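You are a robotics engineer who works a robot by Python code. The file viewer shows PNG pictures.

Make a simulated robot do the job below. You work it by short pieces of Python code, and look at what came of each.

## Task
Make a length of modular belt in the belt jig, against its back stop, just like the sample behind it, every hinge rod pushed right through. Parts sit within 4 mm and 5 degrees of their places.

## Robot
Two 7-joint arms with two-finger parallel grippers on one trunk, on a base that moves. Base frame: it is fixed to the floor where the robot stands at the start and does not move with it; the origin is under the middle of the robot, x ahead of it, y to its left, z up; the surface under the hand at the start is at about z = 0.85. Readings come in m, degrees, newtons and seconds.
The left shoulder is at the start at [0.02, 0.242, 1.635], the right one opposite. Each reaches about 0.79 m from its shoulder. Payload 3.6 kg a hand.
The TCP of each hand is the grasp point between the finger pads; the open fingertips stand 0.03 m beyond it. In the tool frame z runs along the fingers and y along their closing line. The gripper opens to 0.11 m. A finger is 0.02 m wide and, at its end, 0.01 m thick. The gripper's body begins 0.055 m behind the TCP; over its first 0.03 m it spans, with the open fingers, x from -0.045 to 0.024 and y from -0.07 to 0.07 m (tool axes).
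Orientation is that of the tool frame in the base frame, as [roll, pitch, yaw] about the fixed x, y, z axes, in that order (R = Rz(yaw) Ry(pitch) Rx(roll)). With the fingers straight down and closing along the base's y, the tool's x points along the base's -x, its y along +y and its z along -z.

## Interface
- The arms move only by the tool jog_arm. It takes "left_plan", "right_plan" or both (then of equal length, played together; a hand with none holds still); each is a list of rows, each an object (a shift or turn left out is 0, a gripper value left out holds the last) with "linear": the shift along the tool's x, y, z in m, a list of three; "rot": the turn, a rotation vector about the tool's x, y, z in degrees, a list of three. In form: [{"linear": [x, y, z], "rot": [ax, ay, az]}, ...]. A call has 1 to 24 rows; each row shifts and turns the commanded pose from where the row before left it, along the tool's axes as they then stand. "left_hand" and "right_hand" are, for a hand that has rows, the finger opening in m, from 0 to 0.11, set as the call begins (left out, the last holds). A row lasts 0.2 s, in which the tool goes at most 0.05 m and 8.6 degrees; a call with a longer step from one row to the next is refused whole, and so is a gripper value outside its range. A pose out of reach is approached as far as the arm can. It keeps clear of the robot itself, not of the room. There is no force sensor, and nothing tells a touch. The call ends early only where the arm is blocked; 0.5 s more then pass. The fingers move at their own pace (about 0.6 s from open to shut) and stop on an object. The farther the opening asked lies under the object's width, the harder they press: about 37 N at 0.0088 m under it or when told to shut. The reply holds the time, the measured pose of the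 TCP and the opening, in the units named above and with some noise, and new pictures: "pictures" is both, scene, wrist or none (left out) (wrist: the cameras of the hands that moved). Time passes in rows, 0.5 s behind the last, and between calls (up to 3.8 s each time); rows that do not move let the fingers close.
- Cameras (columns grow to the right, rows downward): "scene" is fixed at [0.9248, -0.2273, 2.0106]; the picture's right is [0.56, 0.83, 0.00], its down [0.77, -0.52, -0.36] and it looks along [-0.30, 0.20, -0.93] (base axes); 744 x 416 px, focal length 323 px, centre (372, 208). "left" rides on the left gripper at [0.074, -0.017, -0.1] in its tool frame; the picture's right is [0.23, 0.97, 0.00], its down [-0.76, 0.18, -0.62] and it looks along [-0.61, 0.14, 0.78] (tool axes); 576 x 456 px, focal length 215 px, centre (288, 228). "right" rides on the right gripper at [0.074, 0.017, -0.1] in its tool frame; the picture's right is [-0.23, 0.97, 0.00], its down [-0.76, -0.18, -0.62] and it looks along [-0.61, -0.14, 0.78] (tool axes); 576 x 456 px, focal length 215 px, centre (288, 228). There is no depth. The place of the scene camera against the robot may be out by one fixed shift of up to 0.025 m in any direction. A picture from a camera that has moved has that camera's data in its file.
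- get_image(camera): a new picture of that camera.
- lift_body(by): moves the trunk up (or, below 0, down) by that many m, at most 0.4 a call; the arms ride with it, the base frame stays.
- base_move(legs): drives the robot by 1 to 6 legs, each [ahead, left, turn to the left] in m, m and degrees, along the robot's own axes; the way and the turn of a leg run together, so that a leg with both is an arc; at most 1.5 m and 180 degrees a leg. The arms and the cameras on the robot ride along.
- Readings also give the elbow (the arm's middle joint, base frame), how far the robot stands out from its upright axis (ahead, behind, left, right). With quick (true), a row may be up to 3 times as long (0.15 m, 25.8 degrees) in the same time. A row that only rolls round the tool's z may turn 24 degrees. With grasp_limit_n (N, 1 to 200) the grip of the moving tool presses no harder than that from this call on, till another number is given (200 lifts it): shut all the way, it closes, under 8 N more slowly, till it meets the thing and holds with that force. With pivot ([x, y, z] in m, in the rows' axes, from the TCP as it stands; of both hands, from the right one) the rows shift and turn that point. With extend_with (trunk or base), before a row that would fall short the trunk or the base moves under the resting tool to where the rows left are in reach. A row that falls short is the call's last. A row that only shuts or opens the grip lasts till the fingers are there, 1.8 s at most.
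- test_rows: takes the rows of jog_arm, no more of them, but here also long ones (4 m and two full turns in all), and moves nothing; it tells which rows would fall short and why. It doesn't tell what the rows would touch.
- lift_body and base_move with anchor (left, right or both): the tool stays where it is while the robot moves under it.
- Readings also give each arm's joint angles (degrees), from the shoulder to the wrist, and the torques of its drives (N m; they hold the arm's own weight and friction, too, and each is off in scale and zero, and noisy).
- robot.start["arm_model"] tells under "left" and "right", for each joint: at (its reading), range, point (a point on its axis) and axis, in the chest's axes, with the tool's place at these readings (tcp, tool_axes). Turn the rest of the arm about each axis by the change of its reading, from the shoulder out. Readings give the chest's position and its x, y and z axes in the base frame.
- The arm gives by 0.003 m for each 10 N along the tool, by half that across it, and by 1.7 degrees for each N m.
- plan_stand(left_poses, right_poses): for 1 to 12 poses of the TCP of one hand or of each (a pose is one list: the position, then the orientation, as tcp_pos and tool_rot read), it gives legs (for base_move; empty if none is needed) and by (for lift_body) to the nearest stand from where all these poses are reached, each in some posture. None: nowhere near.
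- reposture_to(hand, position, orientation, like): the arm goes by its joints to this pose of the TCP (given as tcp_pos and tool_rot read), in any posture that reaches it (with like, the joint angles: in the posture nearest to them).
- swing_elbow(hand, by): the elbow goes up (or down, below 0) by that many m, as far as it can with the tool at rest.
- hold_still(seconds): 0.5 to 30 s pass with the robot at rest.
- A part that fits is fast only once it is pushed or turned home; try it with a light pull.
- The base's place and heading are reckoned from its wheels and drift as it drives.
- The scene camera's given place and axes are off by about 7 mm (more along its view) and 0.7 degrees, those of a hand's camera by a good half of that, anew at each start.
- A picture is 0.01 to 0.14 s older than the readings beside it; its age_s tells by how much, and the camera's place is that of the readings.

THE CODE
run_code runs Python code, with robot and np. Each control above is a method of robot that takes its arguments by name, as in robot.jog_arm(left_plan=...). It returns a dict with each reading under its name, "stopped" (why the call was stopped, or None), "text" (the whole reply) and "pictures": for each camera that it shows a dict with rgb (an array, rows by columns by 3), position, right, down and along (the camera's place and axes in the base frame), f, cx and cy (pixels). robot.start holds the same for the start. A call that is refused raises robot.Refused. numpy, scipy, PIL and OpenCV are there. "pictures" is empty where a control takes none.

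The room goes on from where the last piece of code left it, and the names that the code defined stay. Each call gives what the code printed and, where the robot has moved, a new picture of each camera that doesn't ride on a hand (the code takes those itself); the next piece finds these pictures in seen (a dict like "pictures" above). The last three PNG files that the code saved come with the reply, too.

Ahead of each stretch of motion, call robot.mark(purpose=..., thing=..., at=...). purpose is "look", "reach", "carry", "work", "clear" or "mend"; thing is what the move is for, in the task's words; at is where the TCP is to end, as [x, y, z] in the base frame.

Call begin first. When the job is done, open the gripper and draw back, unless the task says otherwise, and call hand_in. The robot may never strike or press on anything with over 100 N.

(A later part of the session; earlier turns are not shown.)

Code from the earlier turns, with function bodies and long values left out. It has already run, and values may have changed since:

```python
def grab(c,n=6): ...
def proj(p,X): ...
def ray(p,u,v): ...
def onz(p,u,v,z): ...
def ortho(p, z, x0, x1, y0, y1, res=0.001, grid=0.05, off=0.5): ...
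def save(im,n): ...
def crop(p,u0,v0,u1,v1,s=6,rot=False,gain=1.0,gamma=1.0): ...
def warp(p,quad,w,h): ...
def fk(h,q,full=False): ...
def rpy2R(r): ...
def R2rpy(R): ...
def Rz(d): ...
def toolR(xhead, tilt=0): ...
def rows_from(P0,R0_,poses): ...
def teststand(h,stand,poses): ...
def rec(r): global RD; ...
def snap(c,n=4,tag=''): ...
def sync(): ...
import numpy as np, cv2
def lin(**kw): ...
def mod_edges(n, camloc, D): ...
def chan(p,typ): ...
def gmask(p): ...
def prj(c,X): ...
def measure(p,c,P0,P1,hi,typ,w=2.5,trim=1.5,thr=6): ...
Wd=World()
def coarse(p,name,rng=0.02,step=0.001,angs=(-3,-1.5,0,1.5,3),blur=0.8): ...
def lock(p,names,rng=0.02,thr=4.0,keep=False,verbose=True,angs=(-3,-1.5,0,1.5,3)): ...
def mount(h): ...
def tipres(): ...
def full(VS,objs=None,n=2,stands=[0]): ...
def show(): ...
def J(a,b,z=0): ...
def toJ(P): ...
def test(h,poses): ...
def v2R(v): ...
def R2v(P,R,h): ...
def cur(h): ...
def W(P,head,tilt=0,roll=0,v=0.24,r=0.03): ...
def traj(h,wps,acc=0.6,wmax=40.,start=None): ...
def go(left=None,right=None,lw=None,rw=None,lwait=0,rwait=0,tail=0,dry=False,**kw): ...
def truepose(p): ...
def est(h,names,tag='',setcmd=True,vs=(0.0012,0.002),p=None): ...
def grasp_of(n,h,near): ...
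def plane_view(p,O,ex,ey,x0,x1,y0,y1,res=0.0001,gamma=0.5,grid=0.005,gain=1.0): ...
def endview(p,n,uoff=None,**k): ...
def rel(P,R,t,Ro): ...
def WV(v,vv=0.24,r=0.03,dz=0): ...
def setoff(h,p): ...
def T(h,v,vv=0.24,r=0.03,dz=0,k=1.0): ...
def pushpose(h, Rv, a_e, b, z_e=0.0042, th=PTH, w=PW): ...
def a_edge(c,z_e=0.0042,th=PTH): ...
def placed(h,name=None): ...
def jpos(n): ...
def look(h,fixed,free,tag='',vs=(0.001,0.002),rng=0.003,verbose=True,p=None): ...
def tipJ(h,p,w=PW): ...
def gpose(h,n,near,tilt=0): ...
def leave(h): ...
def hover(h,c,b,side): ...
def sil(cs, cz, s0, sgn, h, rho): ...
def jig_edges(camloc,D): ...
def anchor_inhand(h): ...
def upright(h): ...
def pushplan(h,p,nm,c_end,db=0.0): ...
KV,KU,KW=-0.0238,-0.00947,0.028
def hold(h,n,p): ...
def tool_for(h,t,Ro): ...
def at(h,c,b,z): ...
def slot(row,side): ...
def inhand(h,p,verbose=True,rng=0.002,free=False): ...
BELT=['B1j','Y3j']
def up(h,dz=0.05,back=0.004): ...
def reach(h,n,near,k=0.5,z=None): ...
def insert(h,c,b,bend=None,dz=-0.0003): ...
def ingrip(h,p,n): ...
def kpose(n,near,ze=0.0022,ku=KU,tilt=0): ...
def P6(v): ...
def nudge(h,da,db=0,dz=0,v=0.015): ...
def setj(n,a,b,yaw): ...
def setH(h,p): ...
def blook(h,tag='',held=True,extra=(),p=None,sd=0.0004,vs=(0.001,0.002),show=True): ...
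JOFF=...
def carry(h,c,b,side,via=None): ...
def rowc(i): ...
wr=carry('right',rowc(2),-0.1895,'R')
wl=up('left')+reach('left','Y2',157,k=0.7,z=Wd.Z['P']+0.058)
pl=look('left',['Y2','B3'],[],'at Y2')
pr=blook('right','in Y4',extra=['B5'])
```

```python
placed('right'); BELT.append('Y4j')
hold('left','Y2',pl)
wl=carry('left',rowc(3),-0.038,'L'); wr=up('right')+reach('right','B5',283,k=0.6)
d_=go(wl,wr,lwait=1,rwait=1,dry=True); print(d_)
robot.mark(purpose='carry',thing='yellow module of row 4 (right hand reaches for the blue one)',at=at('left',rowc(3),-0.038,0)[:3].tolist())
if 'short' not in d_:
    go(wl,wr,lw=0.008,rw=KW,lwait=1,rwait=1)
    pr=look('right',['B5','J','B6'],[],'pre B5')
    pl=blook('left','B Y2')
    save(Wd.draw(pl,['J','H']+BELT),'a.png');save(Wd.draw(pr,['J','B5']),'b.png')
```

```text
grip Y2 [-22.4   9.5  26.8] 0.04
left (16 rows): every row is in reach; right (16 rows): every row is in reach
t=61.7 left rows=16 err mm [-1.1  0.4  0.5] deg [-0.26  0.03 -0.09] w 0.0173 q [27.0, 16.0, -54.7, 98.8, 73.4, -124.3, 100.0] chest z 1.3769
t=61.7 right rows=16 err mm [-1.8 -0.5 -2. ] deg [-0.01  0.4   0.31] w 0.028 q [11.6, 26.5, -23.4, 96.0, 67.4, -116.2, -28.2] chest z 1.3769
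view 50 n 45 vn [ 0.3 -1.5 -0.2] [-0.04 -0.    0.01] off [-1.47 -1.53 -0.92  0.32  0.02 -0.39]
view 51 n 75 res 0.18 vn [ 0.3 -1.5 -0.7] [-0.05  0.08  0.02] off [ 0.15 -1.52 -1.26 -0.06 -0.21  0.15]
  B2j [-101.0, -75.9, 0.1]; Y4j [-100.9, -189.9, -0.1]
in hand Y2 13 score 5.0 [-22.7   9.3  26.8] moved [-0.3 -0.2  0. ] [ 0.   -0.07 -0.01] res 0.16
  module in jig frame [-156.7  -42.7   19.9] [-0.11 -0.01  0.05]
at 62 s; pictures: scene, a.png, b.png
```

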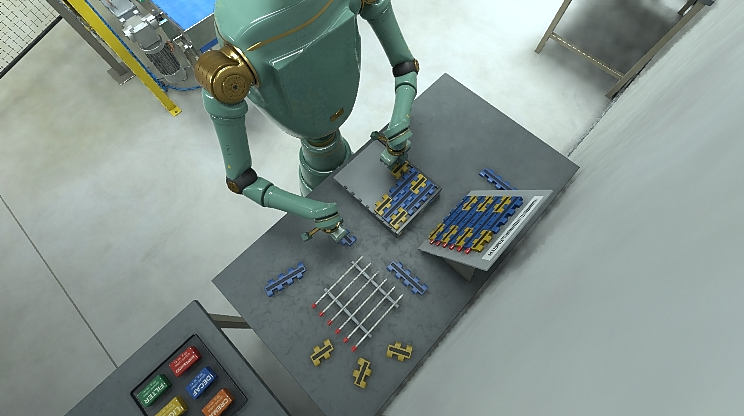

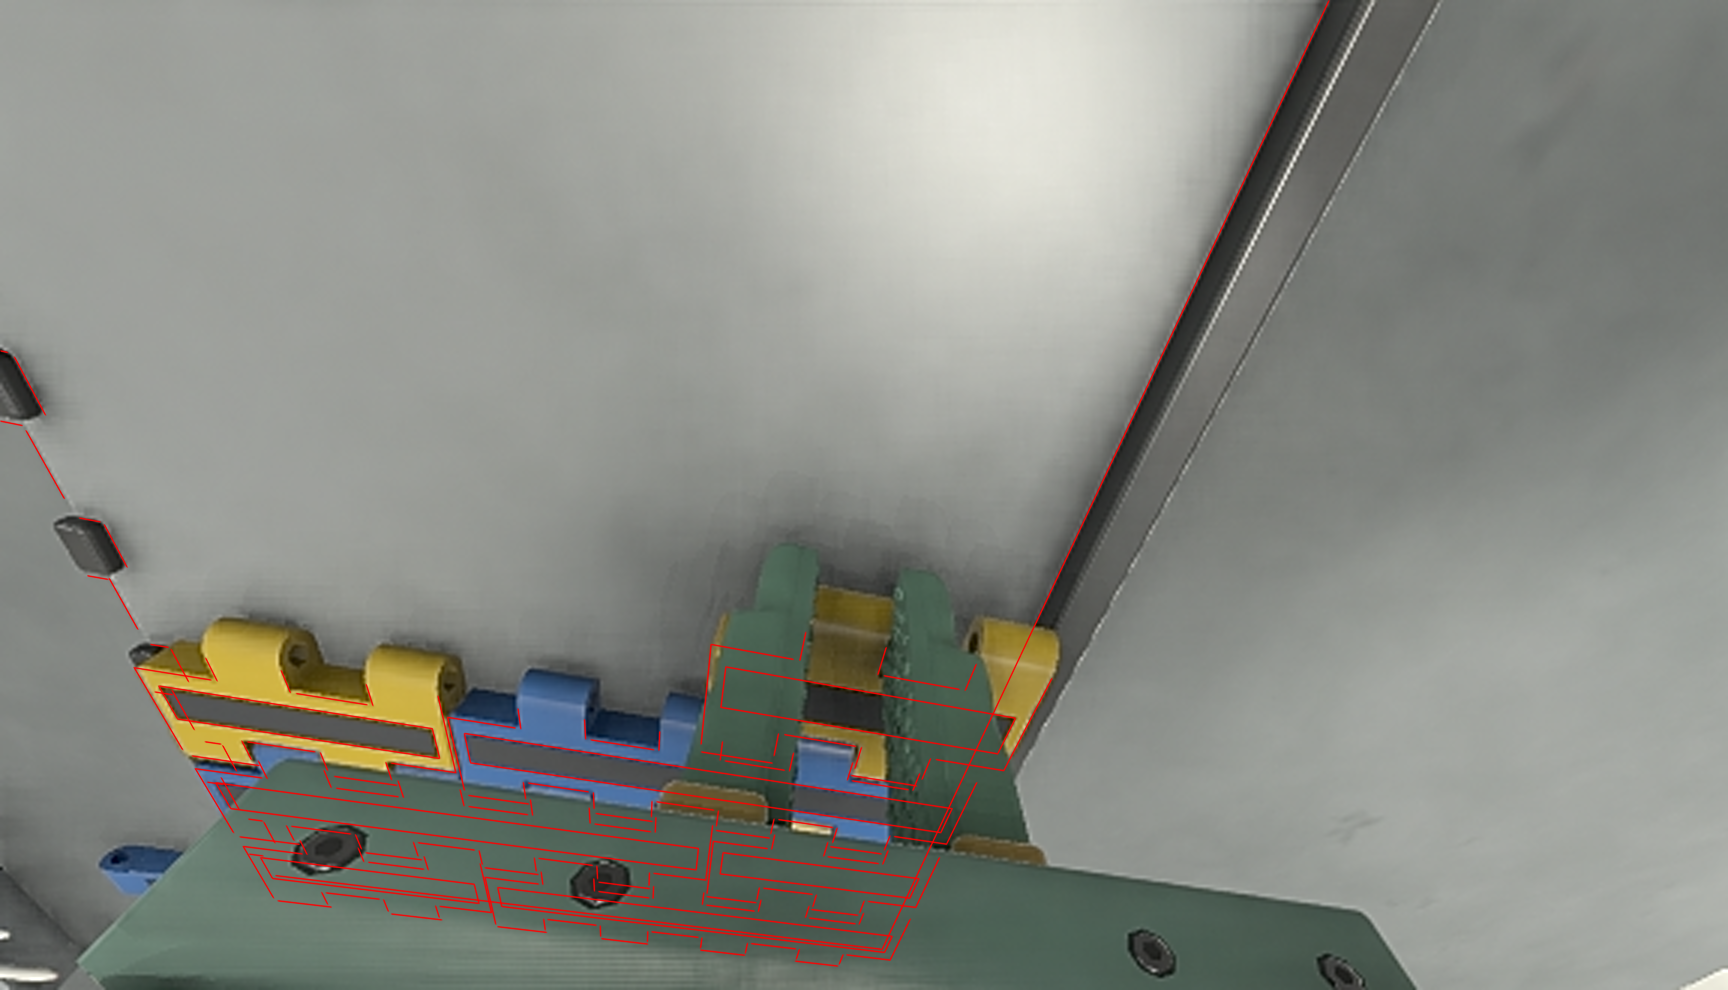

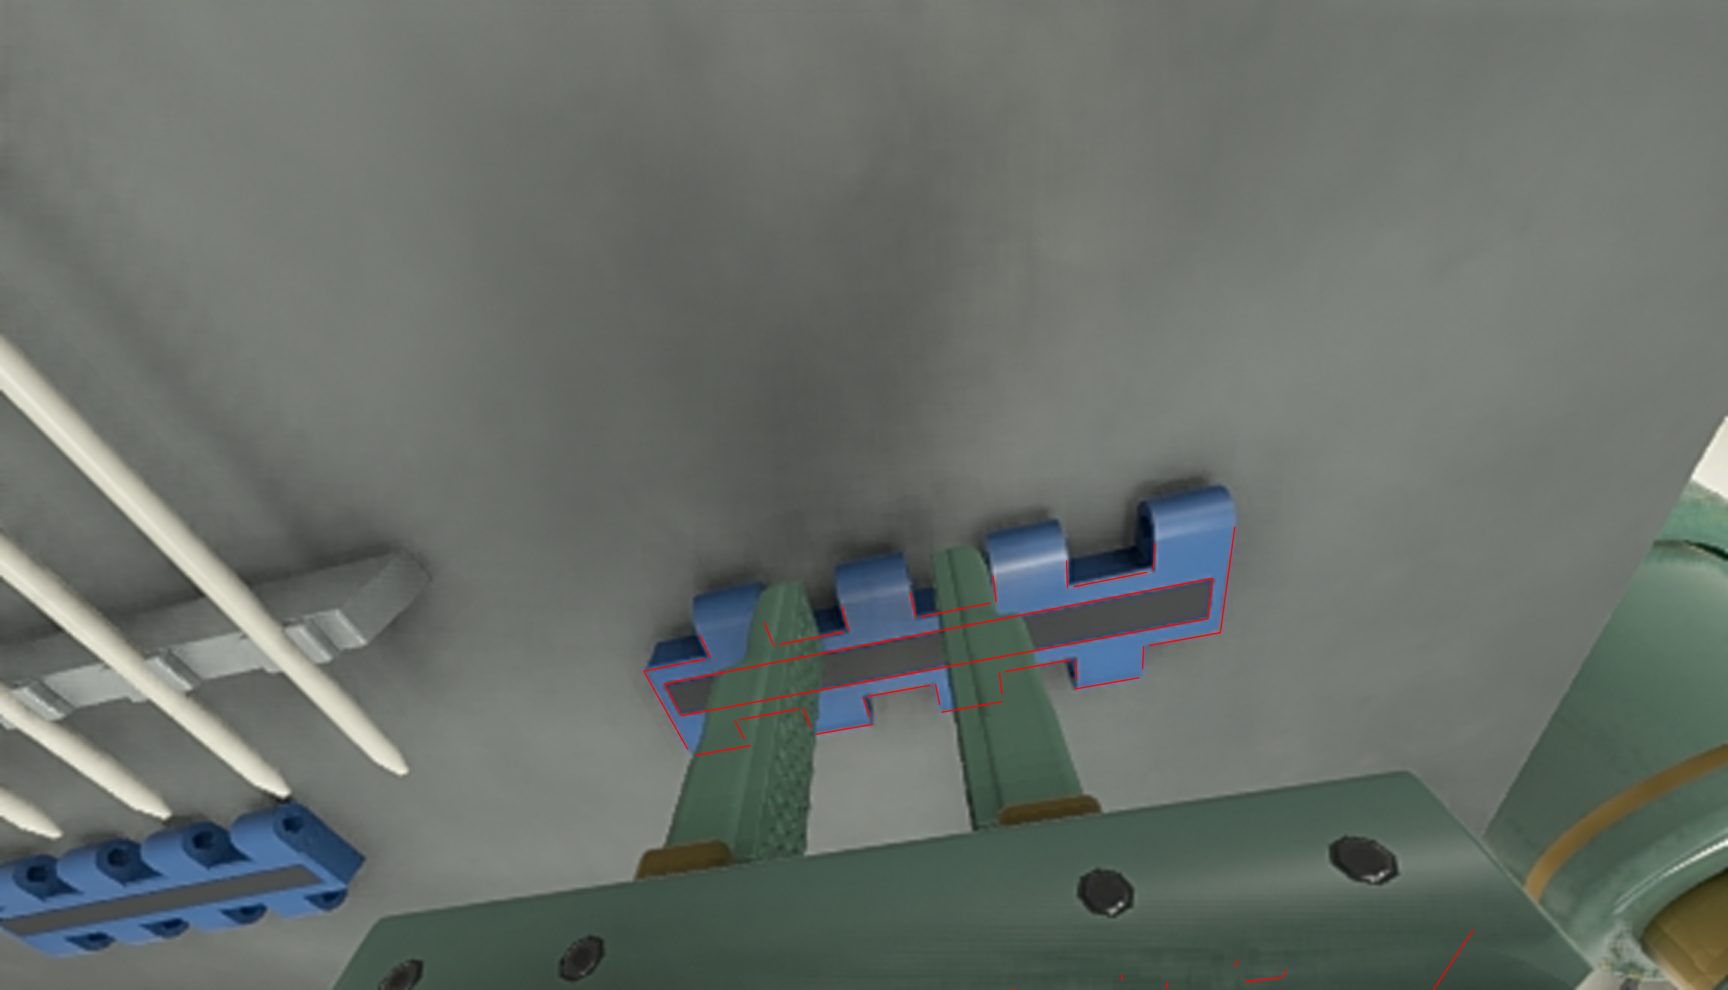

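```python
go(insert('left',rowc(3)+0.0003,-0.0376,-0.0380,dz=-0.0006),[T('right',kpose('B5',283),0.05)])
pr=look('right',['B5','B7'],[],'at B5'); ingrip('right',pr,'B5')
pl=blook('left','in Y2')
save(Wd.draw(pl,['J','H']+BELT,box=(0,130,440,310),sc=4),'a.png')
```

```text
t=63.5 left rows=7 err mm [-1.1 -1.4  0.6] deg [-0.01 -0.22 -0.15] w 0.0173 q [27.9, 15.3, -54.6, 93.0, 69.3, -118.1, 93.5] chest z 1.377
t=63.5 right rows=7 err mm [-4.  -1.3 -1.6] deg [0.27 0.26 0.55] w 0.028 q [11.2, 25.7, -24.8, 91.9, 62.3, -109.0, -32.5] chest z 1.377
view 52 n 91 vn [-1.  -2.4 -0.4] [-0.03 -0.01  0.1 ] off [-2.22 -1.86 -1.41  0.61  0.21 -0.21]
  module in tool frame [-23.9   8.6  26.8] [-0.18  0.19  0.29]
view 53 n 63 res 0.15 vn [-0.3 -0.2  0.1] [ 0.    0.06 -0.  ] off [-1.32 -1.76 -0.01 -0.13  0.1  -0.02]
  B2j [-100.9, -75.8, 0.0]; Y4j [-100.8, -189.6, -0.0]
in hand Y2 12 score 5.0 [-22.7   9.3  26.8] moved [0. 0. 0.] [ 0.01  0.01 -0.  ] res 0.17
  module in jig frame [-140.   -37.8    0.8] [ 0.17 -0.3  -0.07]
at 64 s; pictures: scene, a.png
```

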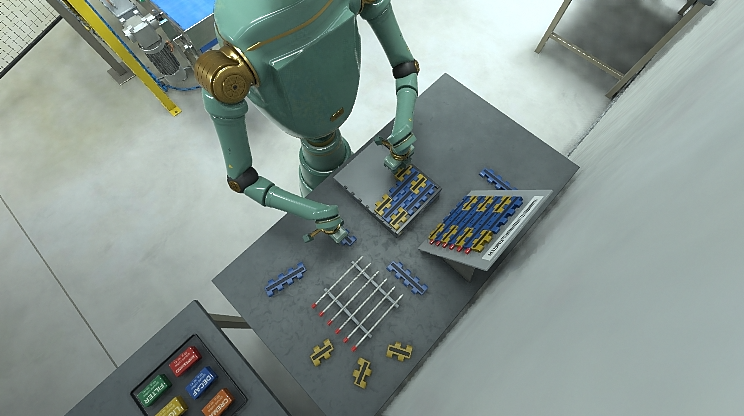

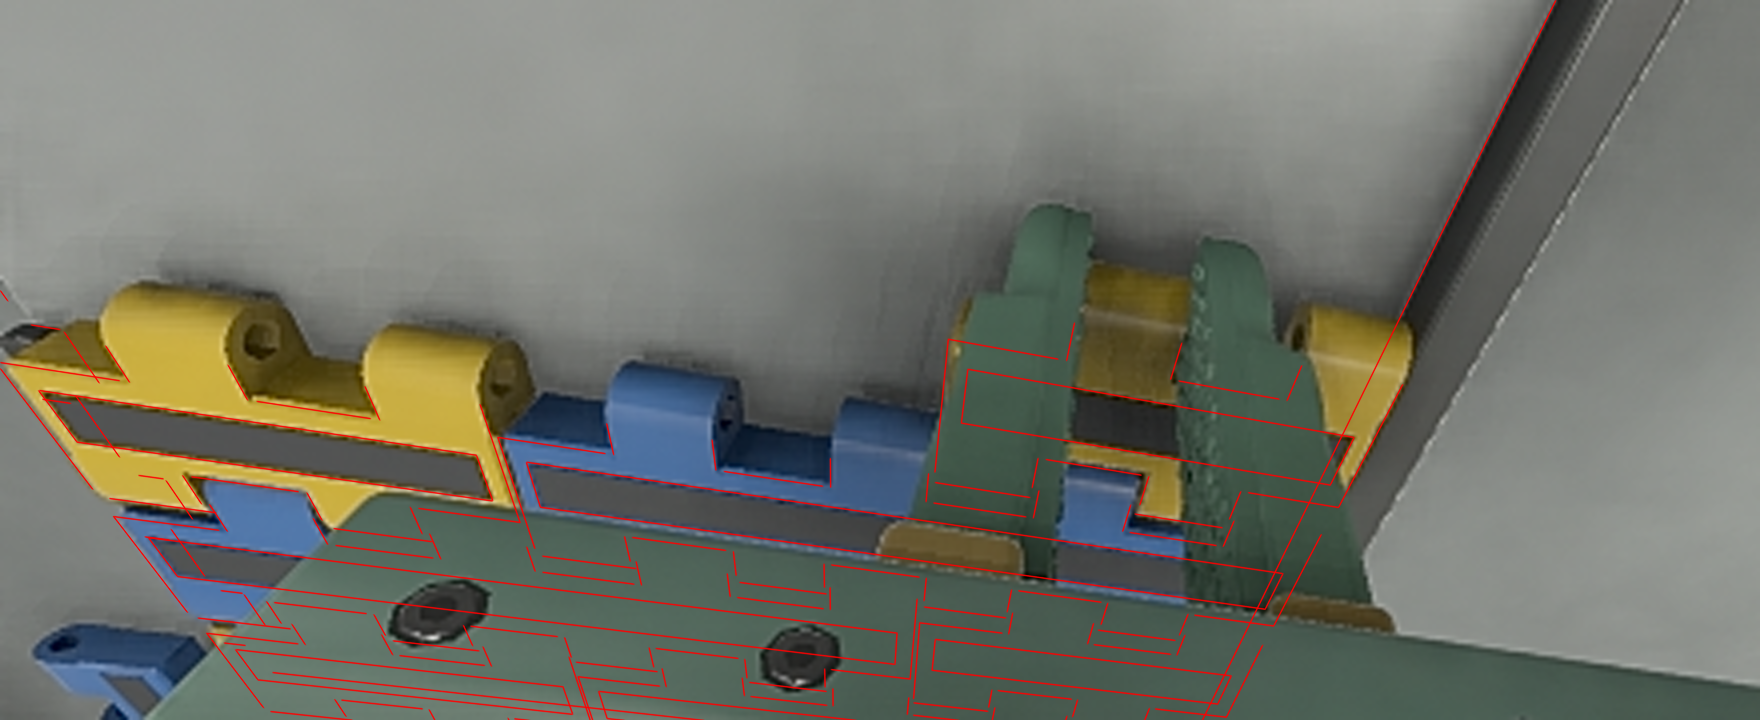

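```python
go(left=nudge('left',0.0012,0,-0.0005))
pl=blook('left','in Y2 2')
placed('left'); BELT.append('Y2j')
hold('right','B5',pr)
AX=np.array([0.1607,0.0206,0]); TURN=-18
g3=kpose('B3',103,ku=KU-2*0.01893); w3=g3.copy(); w3[:3]=AX+Rz(-TURN)@(g3[:3]-AX); w3[2]=g3[2]+0.04+0.1; w3[3]-=TURN; print(w3)
wr=carry('right',rowc(3),-0.1516,'R'); wl=up('left')+[WV(w3)]
d_=go(wl,wr,lwait=1,rwait=1,dry=True); print(d_)
robot.mark(purpose='carry',thing='blue module of row 4 (left hand moves toward the far blue one)',at=at('right',rowc(3),-0.1516,0)[:3].tolist())
if 'short' not in d_:
    go(wl,wr,lw=KW,rw=0.008,lwait=1,rwait=1)
    pl=look('left',['B3'],[],'wait B3')
    pr=blook('right','B B5')
    save(Wd.draw(pl,['B3']),'a.png');save(Wd.draw(pr,['J','H']+BELT),'b.png')
```

```text
t=64.0 left rows=1 err mm [-1.4  0.1  1. ] deg [-0.01 -0.22 -0.15] w 0.0173 q [28.0, 15.2, -54.6, 92.6, 69.3, -117.9, 93.3] chest z 1.3757
view 54 n 62 res 0.16 vn [ 0.  -0.4 -1.4] [0.03 0.08 0.07] off [-1.16 -1.59  0.26 -0.15  0.1   0.06]
  B2j [-100.7, -75.6, -0.0]; Y4j [-100.8, -189.6, -0.0]
in hand Y2 12 score 5.1 [-22.7   9.3  26.8] moved [-0.  0.  0.] [ 0.   -0.04  0.  ] res 0.17
  module in jig frame [-138.6  -37.7    0.6] [ 0.08 -0.34 -0.09]
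grip B5 [-23.9   9.5  26.8] 0.19
[  0.5184539    0.64258057   1.02147991 120.93926016   0.
   0.        ]
left (17 rows): every row is in reach; right (17 rows): every row is in reach
t=68.7 left rows=17 err mm [-2.9  2.  -1.4] deg [-0.1   0.17 -0.14] w 0.0282 q [44.5, 45.7, -25.1, 53.6, 85.5, -110.4, -46.8] chest z 1.3746
t=68.7 right rows=17 err mm [-1.3  1.6 -2.1] deg [0.04 0.26 0.61] w 0.017 q [26.4, 10.3, -54.7, 95.9, 70.8, -126.5, 100.4] chest z 1.3746
view 55 n 4 vn [-0.2 -0.2 -0. ] [-0.01  0.01 -0.02] off [-1.8   0.02 -2.35 -0.14 -0.09  0.02]
view 56 n 81 res 0.25 vn [-0.3 -0.8 -0.8] [-0.06  0.17  0.11] off [-2.02  0.32 -1.69  0.67 -0.46 -0.06]
  B2j [-100.6, -75.3, 0.0]; Y2j [-138.1, -37.5, -0.0]
in hand B5 48 score 7.2 [-24.1   9.5  26.8] moved [-0.2 -0.   0. ] [-0.11  0.2   0.15] res 0.25
  module in jig frame [-158.5 -156.    20.3] [0.07 0.31 0.32]
at 69 s; pictures: scene, a.png, b.png
```

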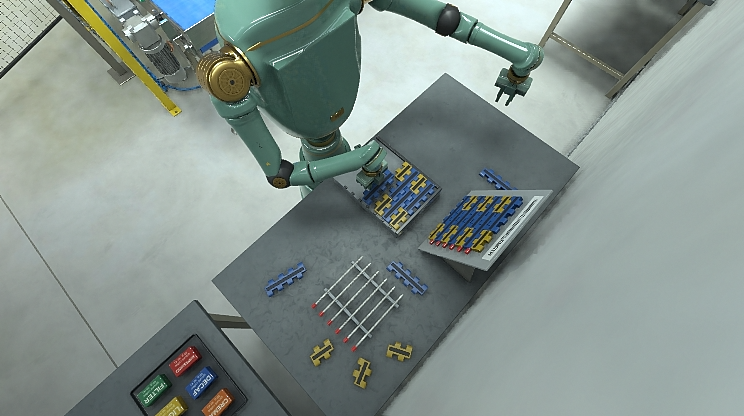

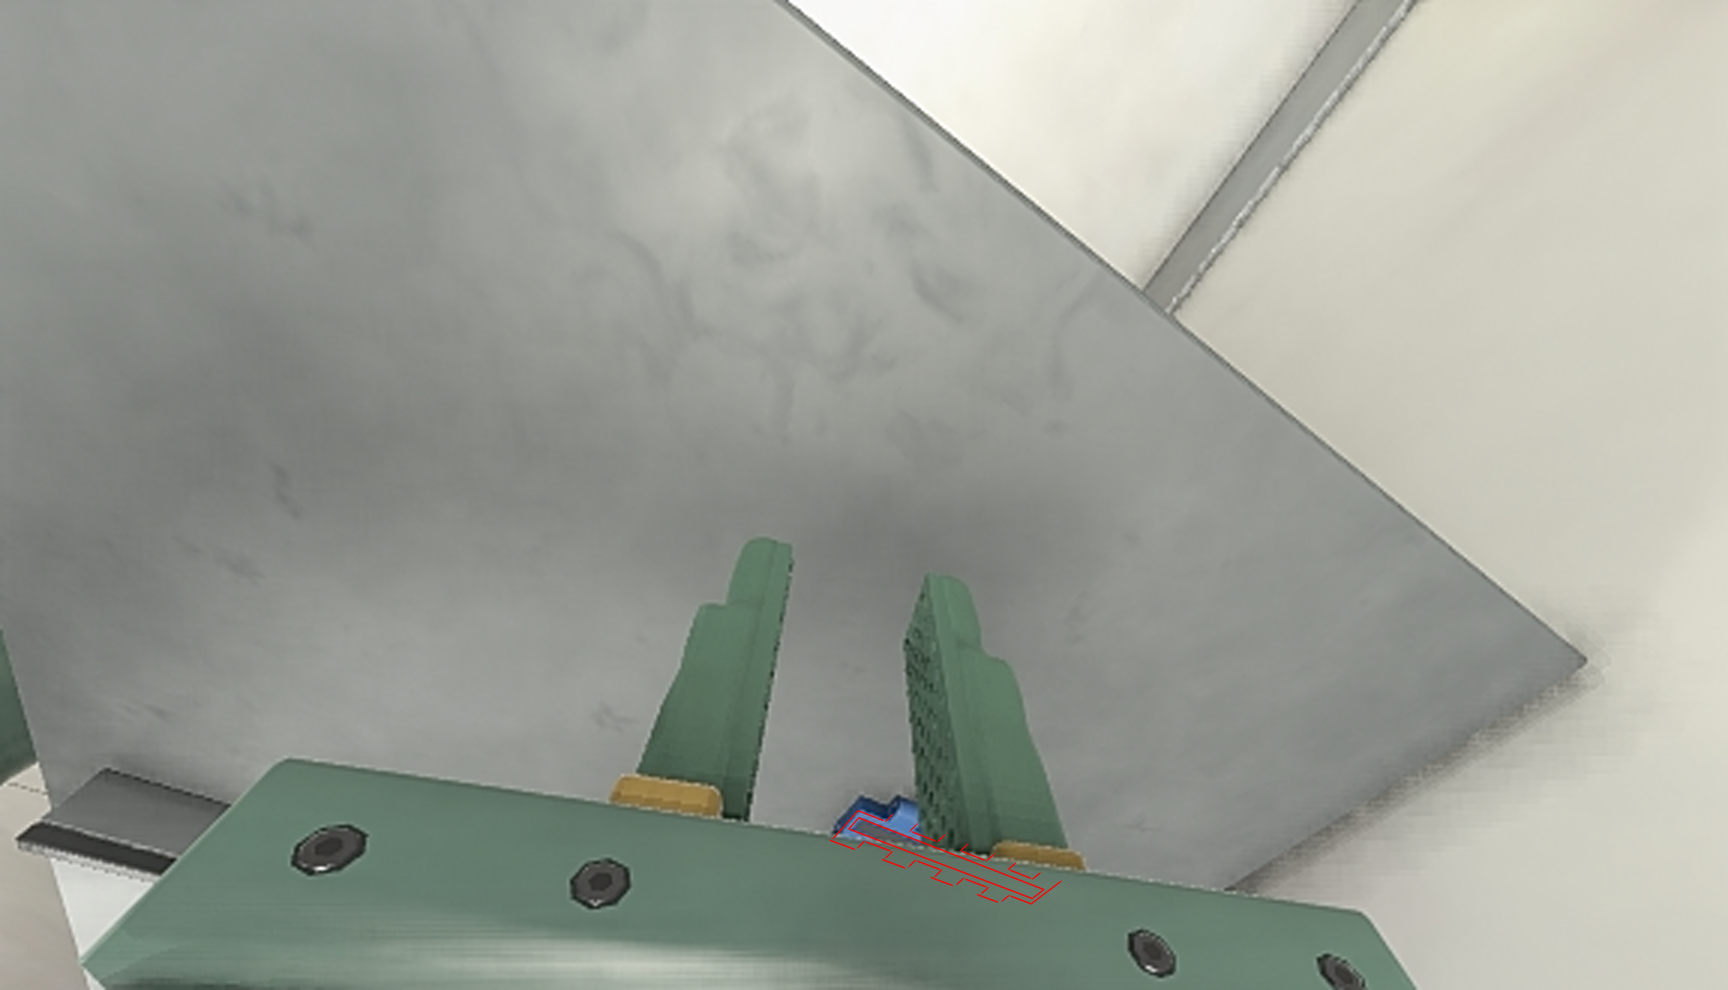

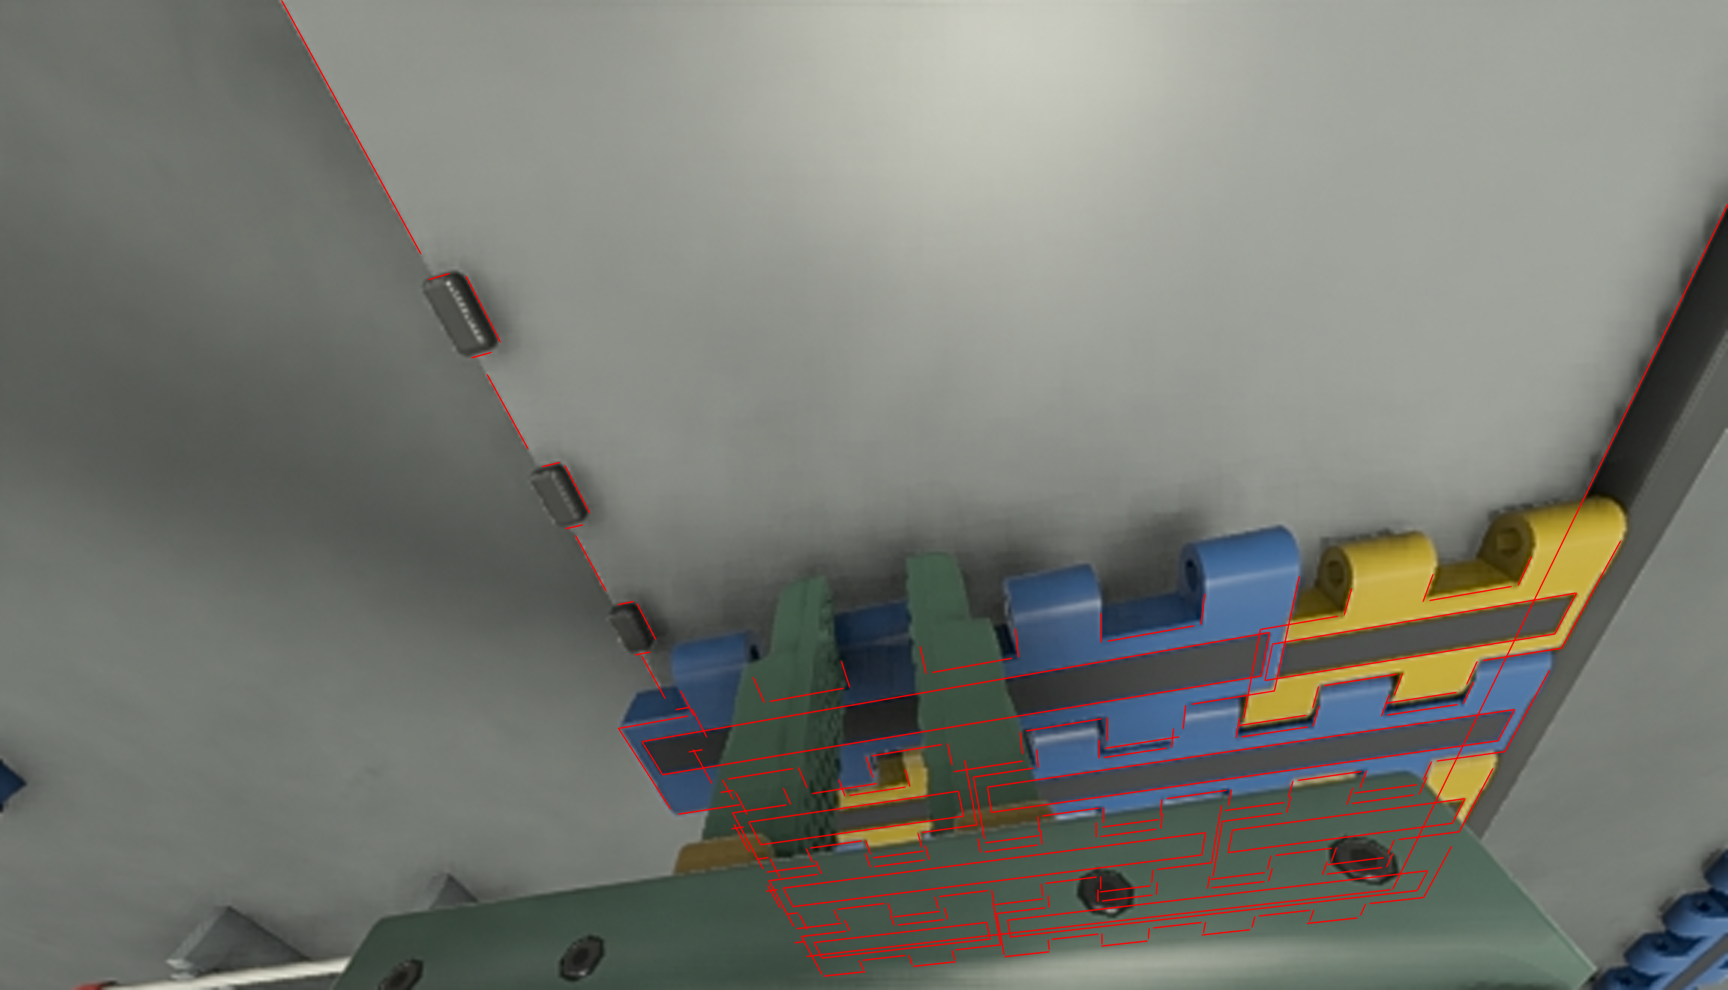

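```python
go(right=insert('right',-0.1385+0.0005,-0.1511,-0.1514,dz=-0.0005))
pr=blook('right','in B5')
save(Wd.draw(pr,['J','H']+BELT,box=(150,130,576,310),sc=4),'b.png')
```

```text
t=70.5 right rows=7 err mm [-2.4  0.2 -0.1] deg [ 0.08 -0.03  0.53] w 0.017 q [28.2, 8.5, -55.2, 88.2, 65.8, -118.7, 94.1] chest z 1.3746
view 57 n 82 res 0.26 vn [ 1.3 -1.1  0.2] [-0.1   0.06  0.06] off [-2.07 -0.36 -0.64  0.53 -0.11 -0.05]
  B2j [-100.5, -75.2, 0.1]; Y2j [-138.1, -37.6, 0.1]
in hand B5 48 score 7.7 [-24.2   9.5  26.8] moved [-0.   0.1 -0. ] [-0.03 -0.13 -0.01] res 0.22
  module in jig frame [-138.  -152.     0.7] [ 0.01 -0.49 -0.13]
at 70 s; pictures: scene, b.png
```

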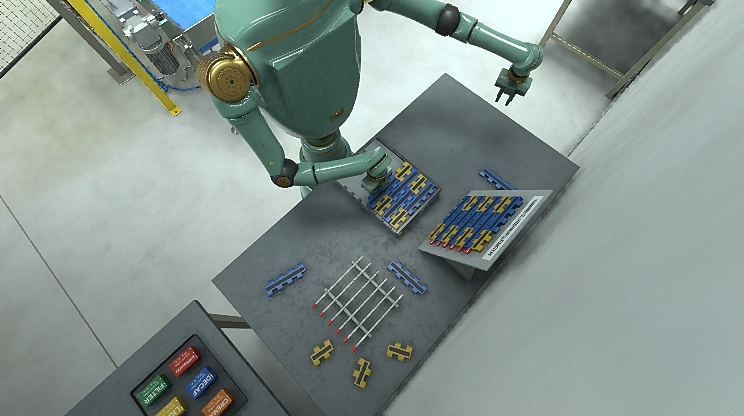

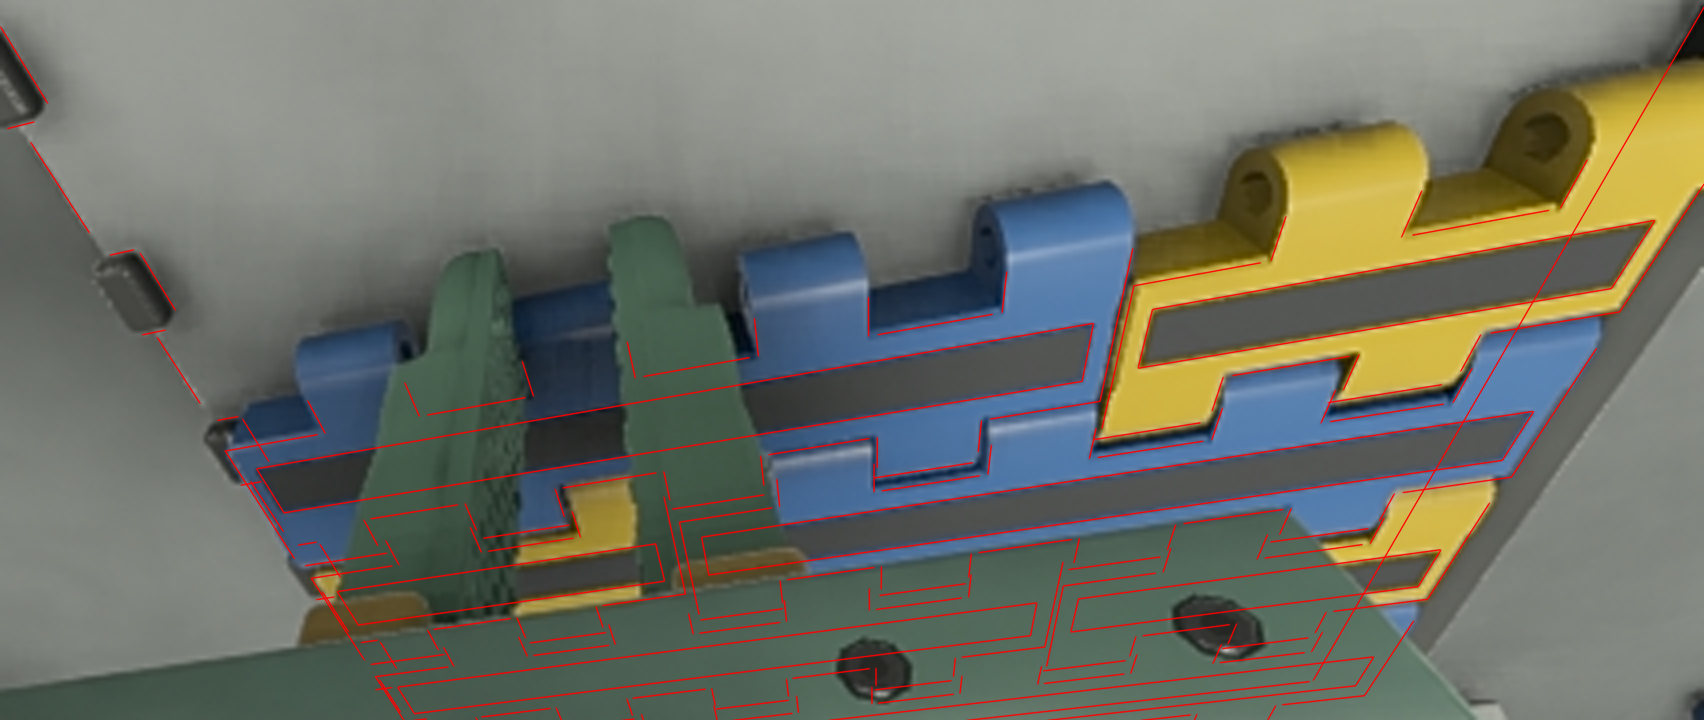

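```python
placed('right'); BELT.append('B5j')
wr=up('right')+reach('right','B6',180,k=0.3)
tr=traj('right',wr); g6=kpose('B6',180)
route=tr[1::2]+[g6,g6+[0,0,0.08,0,0,0],at('right',rowc(4)-0.043,-0.08,0.041),at('right',rowc(4)-0.02,-0.08,0.02),at('right',rowc(4),-0.0755,0),at('right',rowc(4),-0.0755,0.06)]
print(test('right',[(v[:3],v2R(v)) for v in route]))
```

```text
every row is in reach
at 70 s; pictures: scene
```

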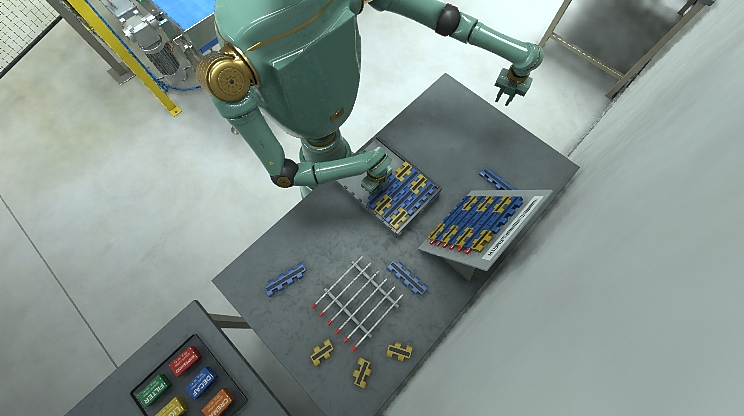

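```python
robot.mark(purpose='reach',thing='long blue module for row 5',at=g6[:3].tolist())
go(right=wr,rw=KW,rwait=1)
pr=look('right',['B6','J'],[],'pre B6'); ingrip('right',pr,'B6'); pre6=pr
if len(Wd.meas[pr['id']])>25:
    go(right=[T('right',kpose('B6',180),0.05)])
    pr=look('right',['B6','J'],[],'at B6'); ingrip('right',pr,'B6')
save(Wd.draw(pr,['J','B6']),'b.png')
```

```text
t=74.3 right rows=15 err mm [-2.7  1.   0.5] deg [0.21 0.03 0.55] w 0.0277 q [2.7, 51.6, -11.7, 83.3, 80.0, -92.7, 43.2] chest z 1.3746
view 58 n 46 vn [-0.1 -0.3 -0.1] [-0.03  0.    0.02] off [-1.26  1.13  1.13  0.46 -0.19 -0.32]
  module in tool frame [-24.7   7.8  52.5] [-0.3   0.16  0.3 ]
t=75.3 right rows=3 err mm [ 0.1  0.2 -1.2] deg [0.03 0.29 0.45] w 0.028 q [4.4, 48.6, -13.2, 78.0, 76.0, -89.1, 39.7] chest z 1.3746
view 59 n 52 vn [-0.4  0.2 -0.2] [0.03 0.   0.01] off [-0.53  0.64  0.79  0.45 -0.16 -0.09]
  module in tool frame [-23.   10.1  26.8] [ 0.22 -0.03 -0.01]
at 75 s; pictures: scene, b.png
```

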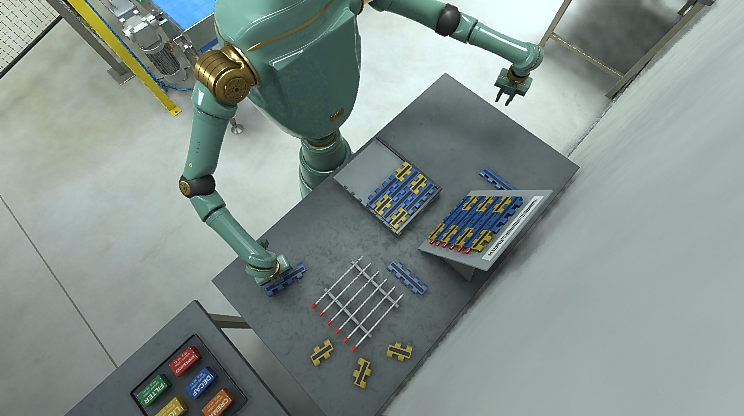

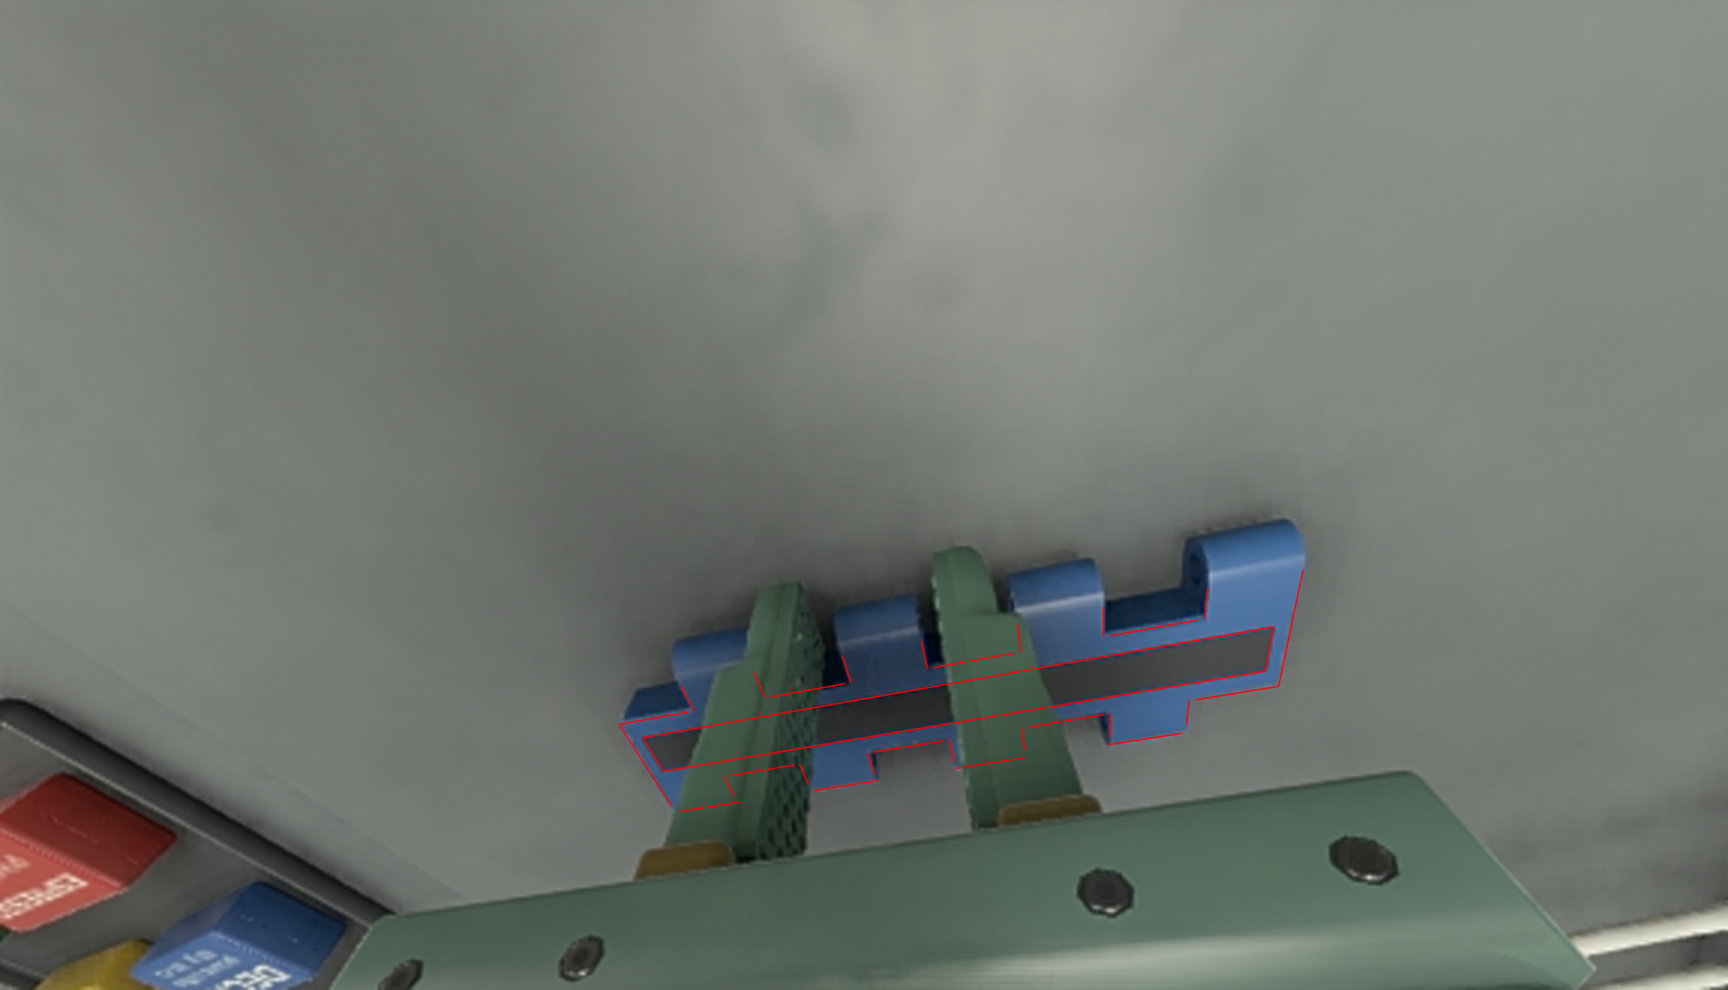

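```python
hold('right','B6',pr); JOFF['right']=np.array([-0.002,0.0003,-0.0015,0.5,-0.3,-0.05])
wr=carry('right',rowc(4),-0.0758,'L')
d_=go(right=wr,rwait=1,dry=True); print(d_)
robot.mark(purpose='carry',thing='blue module of row 5',at=at('right',rowc(4),-0.0758,0)[:3].tolist())
if 'short' not in d_:
    go(right=wr,rw=0.008,rwait=1)
    pr=blook('right','B B6')
    save(Wd.draw(pr,['J','H']+BELT),'b.png')
```

```text
grip B6 [-23.    9.5  26.8] 0.03
right (18 rows): every row is in reach
t=79.6 right rows=18 err mm [-3.6  2.3 -1. ] deg [0.31 0.21 0.11] w 0.0174 q [25.8, 0.1, -60.9, 91.5, 67.4, -128.3, 109.4] chest z 1.3749
view 60 n 83 res 0.28 vn [ 0.1 -1.5 -0.6] [-0.09  0.18  0.14] off [-2.81  2.34 -0.07  0.25 -0.49 -0.22]
  Y2j [-137.9, -37.4, 0.1]; B5j [-137.6, -152.2, 0.2]
in hand B6 48 score 7.4 [-23.3   9.4  26.8] moved [-0.3 -0.  -0. ] [-0.08 -0.11  0.12] res 0.25
  module in jig frame [-196.9  -77.7   21.4] [ 0.25  0.09 -0.37]
at 80 s; pictures: scene, b.png
```

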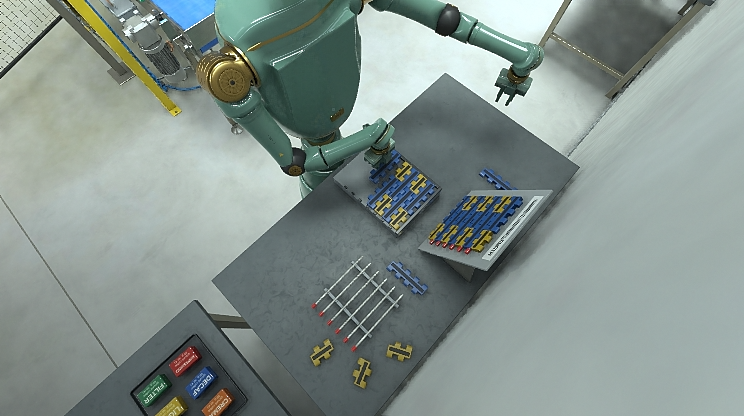

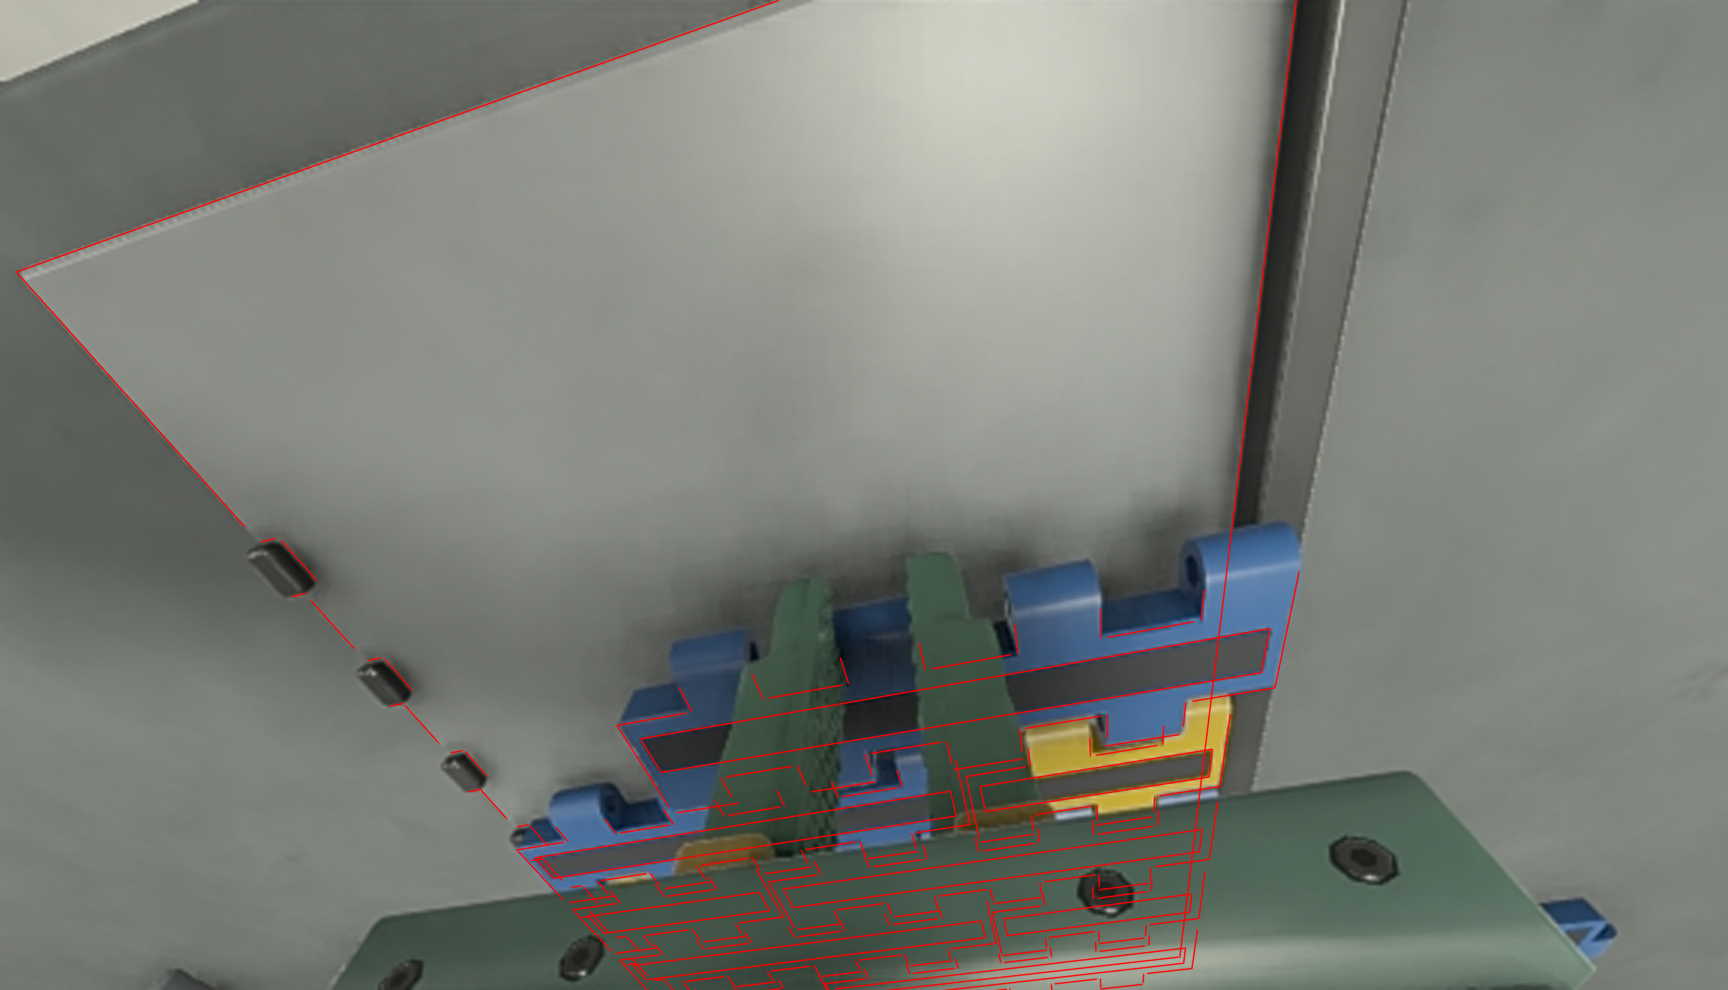

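```python
go(right=insert('right',-0.1761+0.0003,-0.0757,-0.0759,dz=-0.0005))
pr=blook('right','in B6')
save(Wd.draw(pr,['J','H']+BELT,box=(130,130,500,310),sc=4),'b.png')
```

```text
t=81.4 right rows=7 err mm [-4.5 -0.2 -0.3] deg [-0.05  0.21  0.54] w 0.0174 q [28.2, -0.7, -61.3, 83.8, 63.5, -120.1, 101.9] chest z 1.3749
view 61 n 53 res 0.32 vn [-1.  -0.2 -0.6] [-0.07  0.17  0.1 ] off [-3.27 -0.54  0.59  0.43 -0.41 -0.08]
  Y2j [-137.8, -37.4, 0.3]; B5j [-137.4, -152.6, 0.2]
in hand B6 49 score 7.5 [-23.3   9.5  26.8] moved [ 0.1  0.1 -0. ] [-0.02  0.09 -0.01] res 0.25
  module in jig frame [-177.   -78.5    0.2] [-0.12  0.    0.19]
at 81 s; pictures: scene, b.png
```

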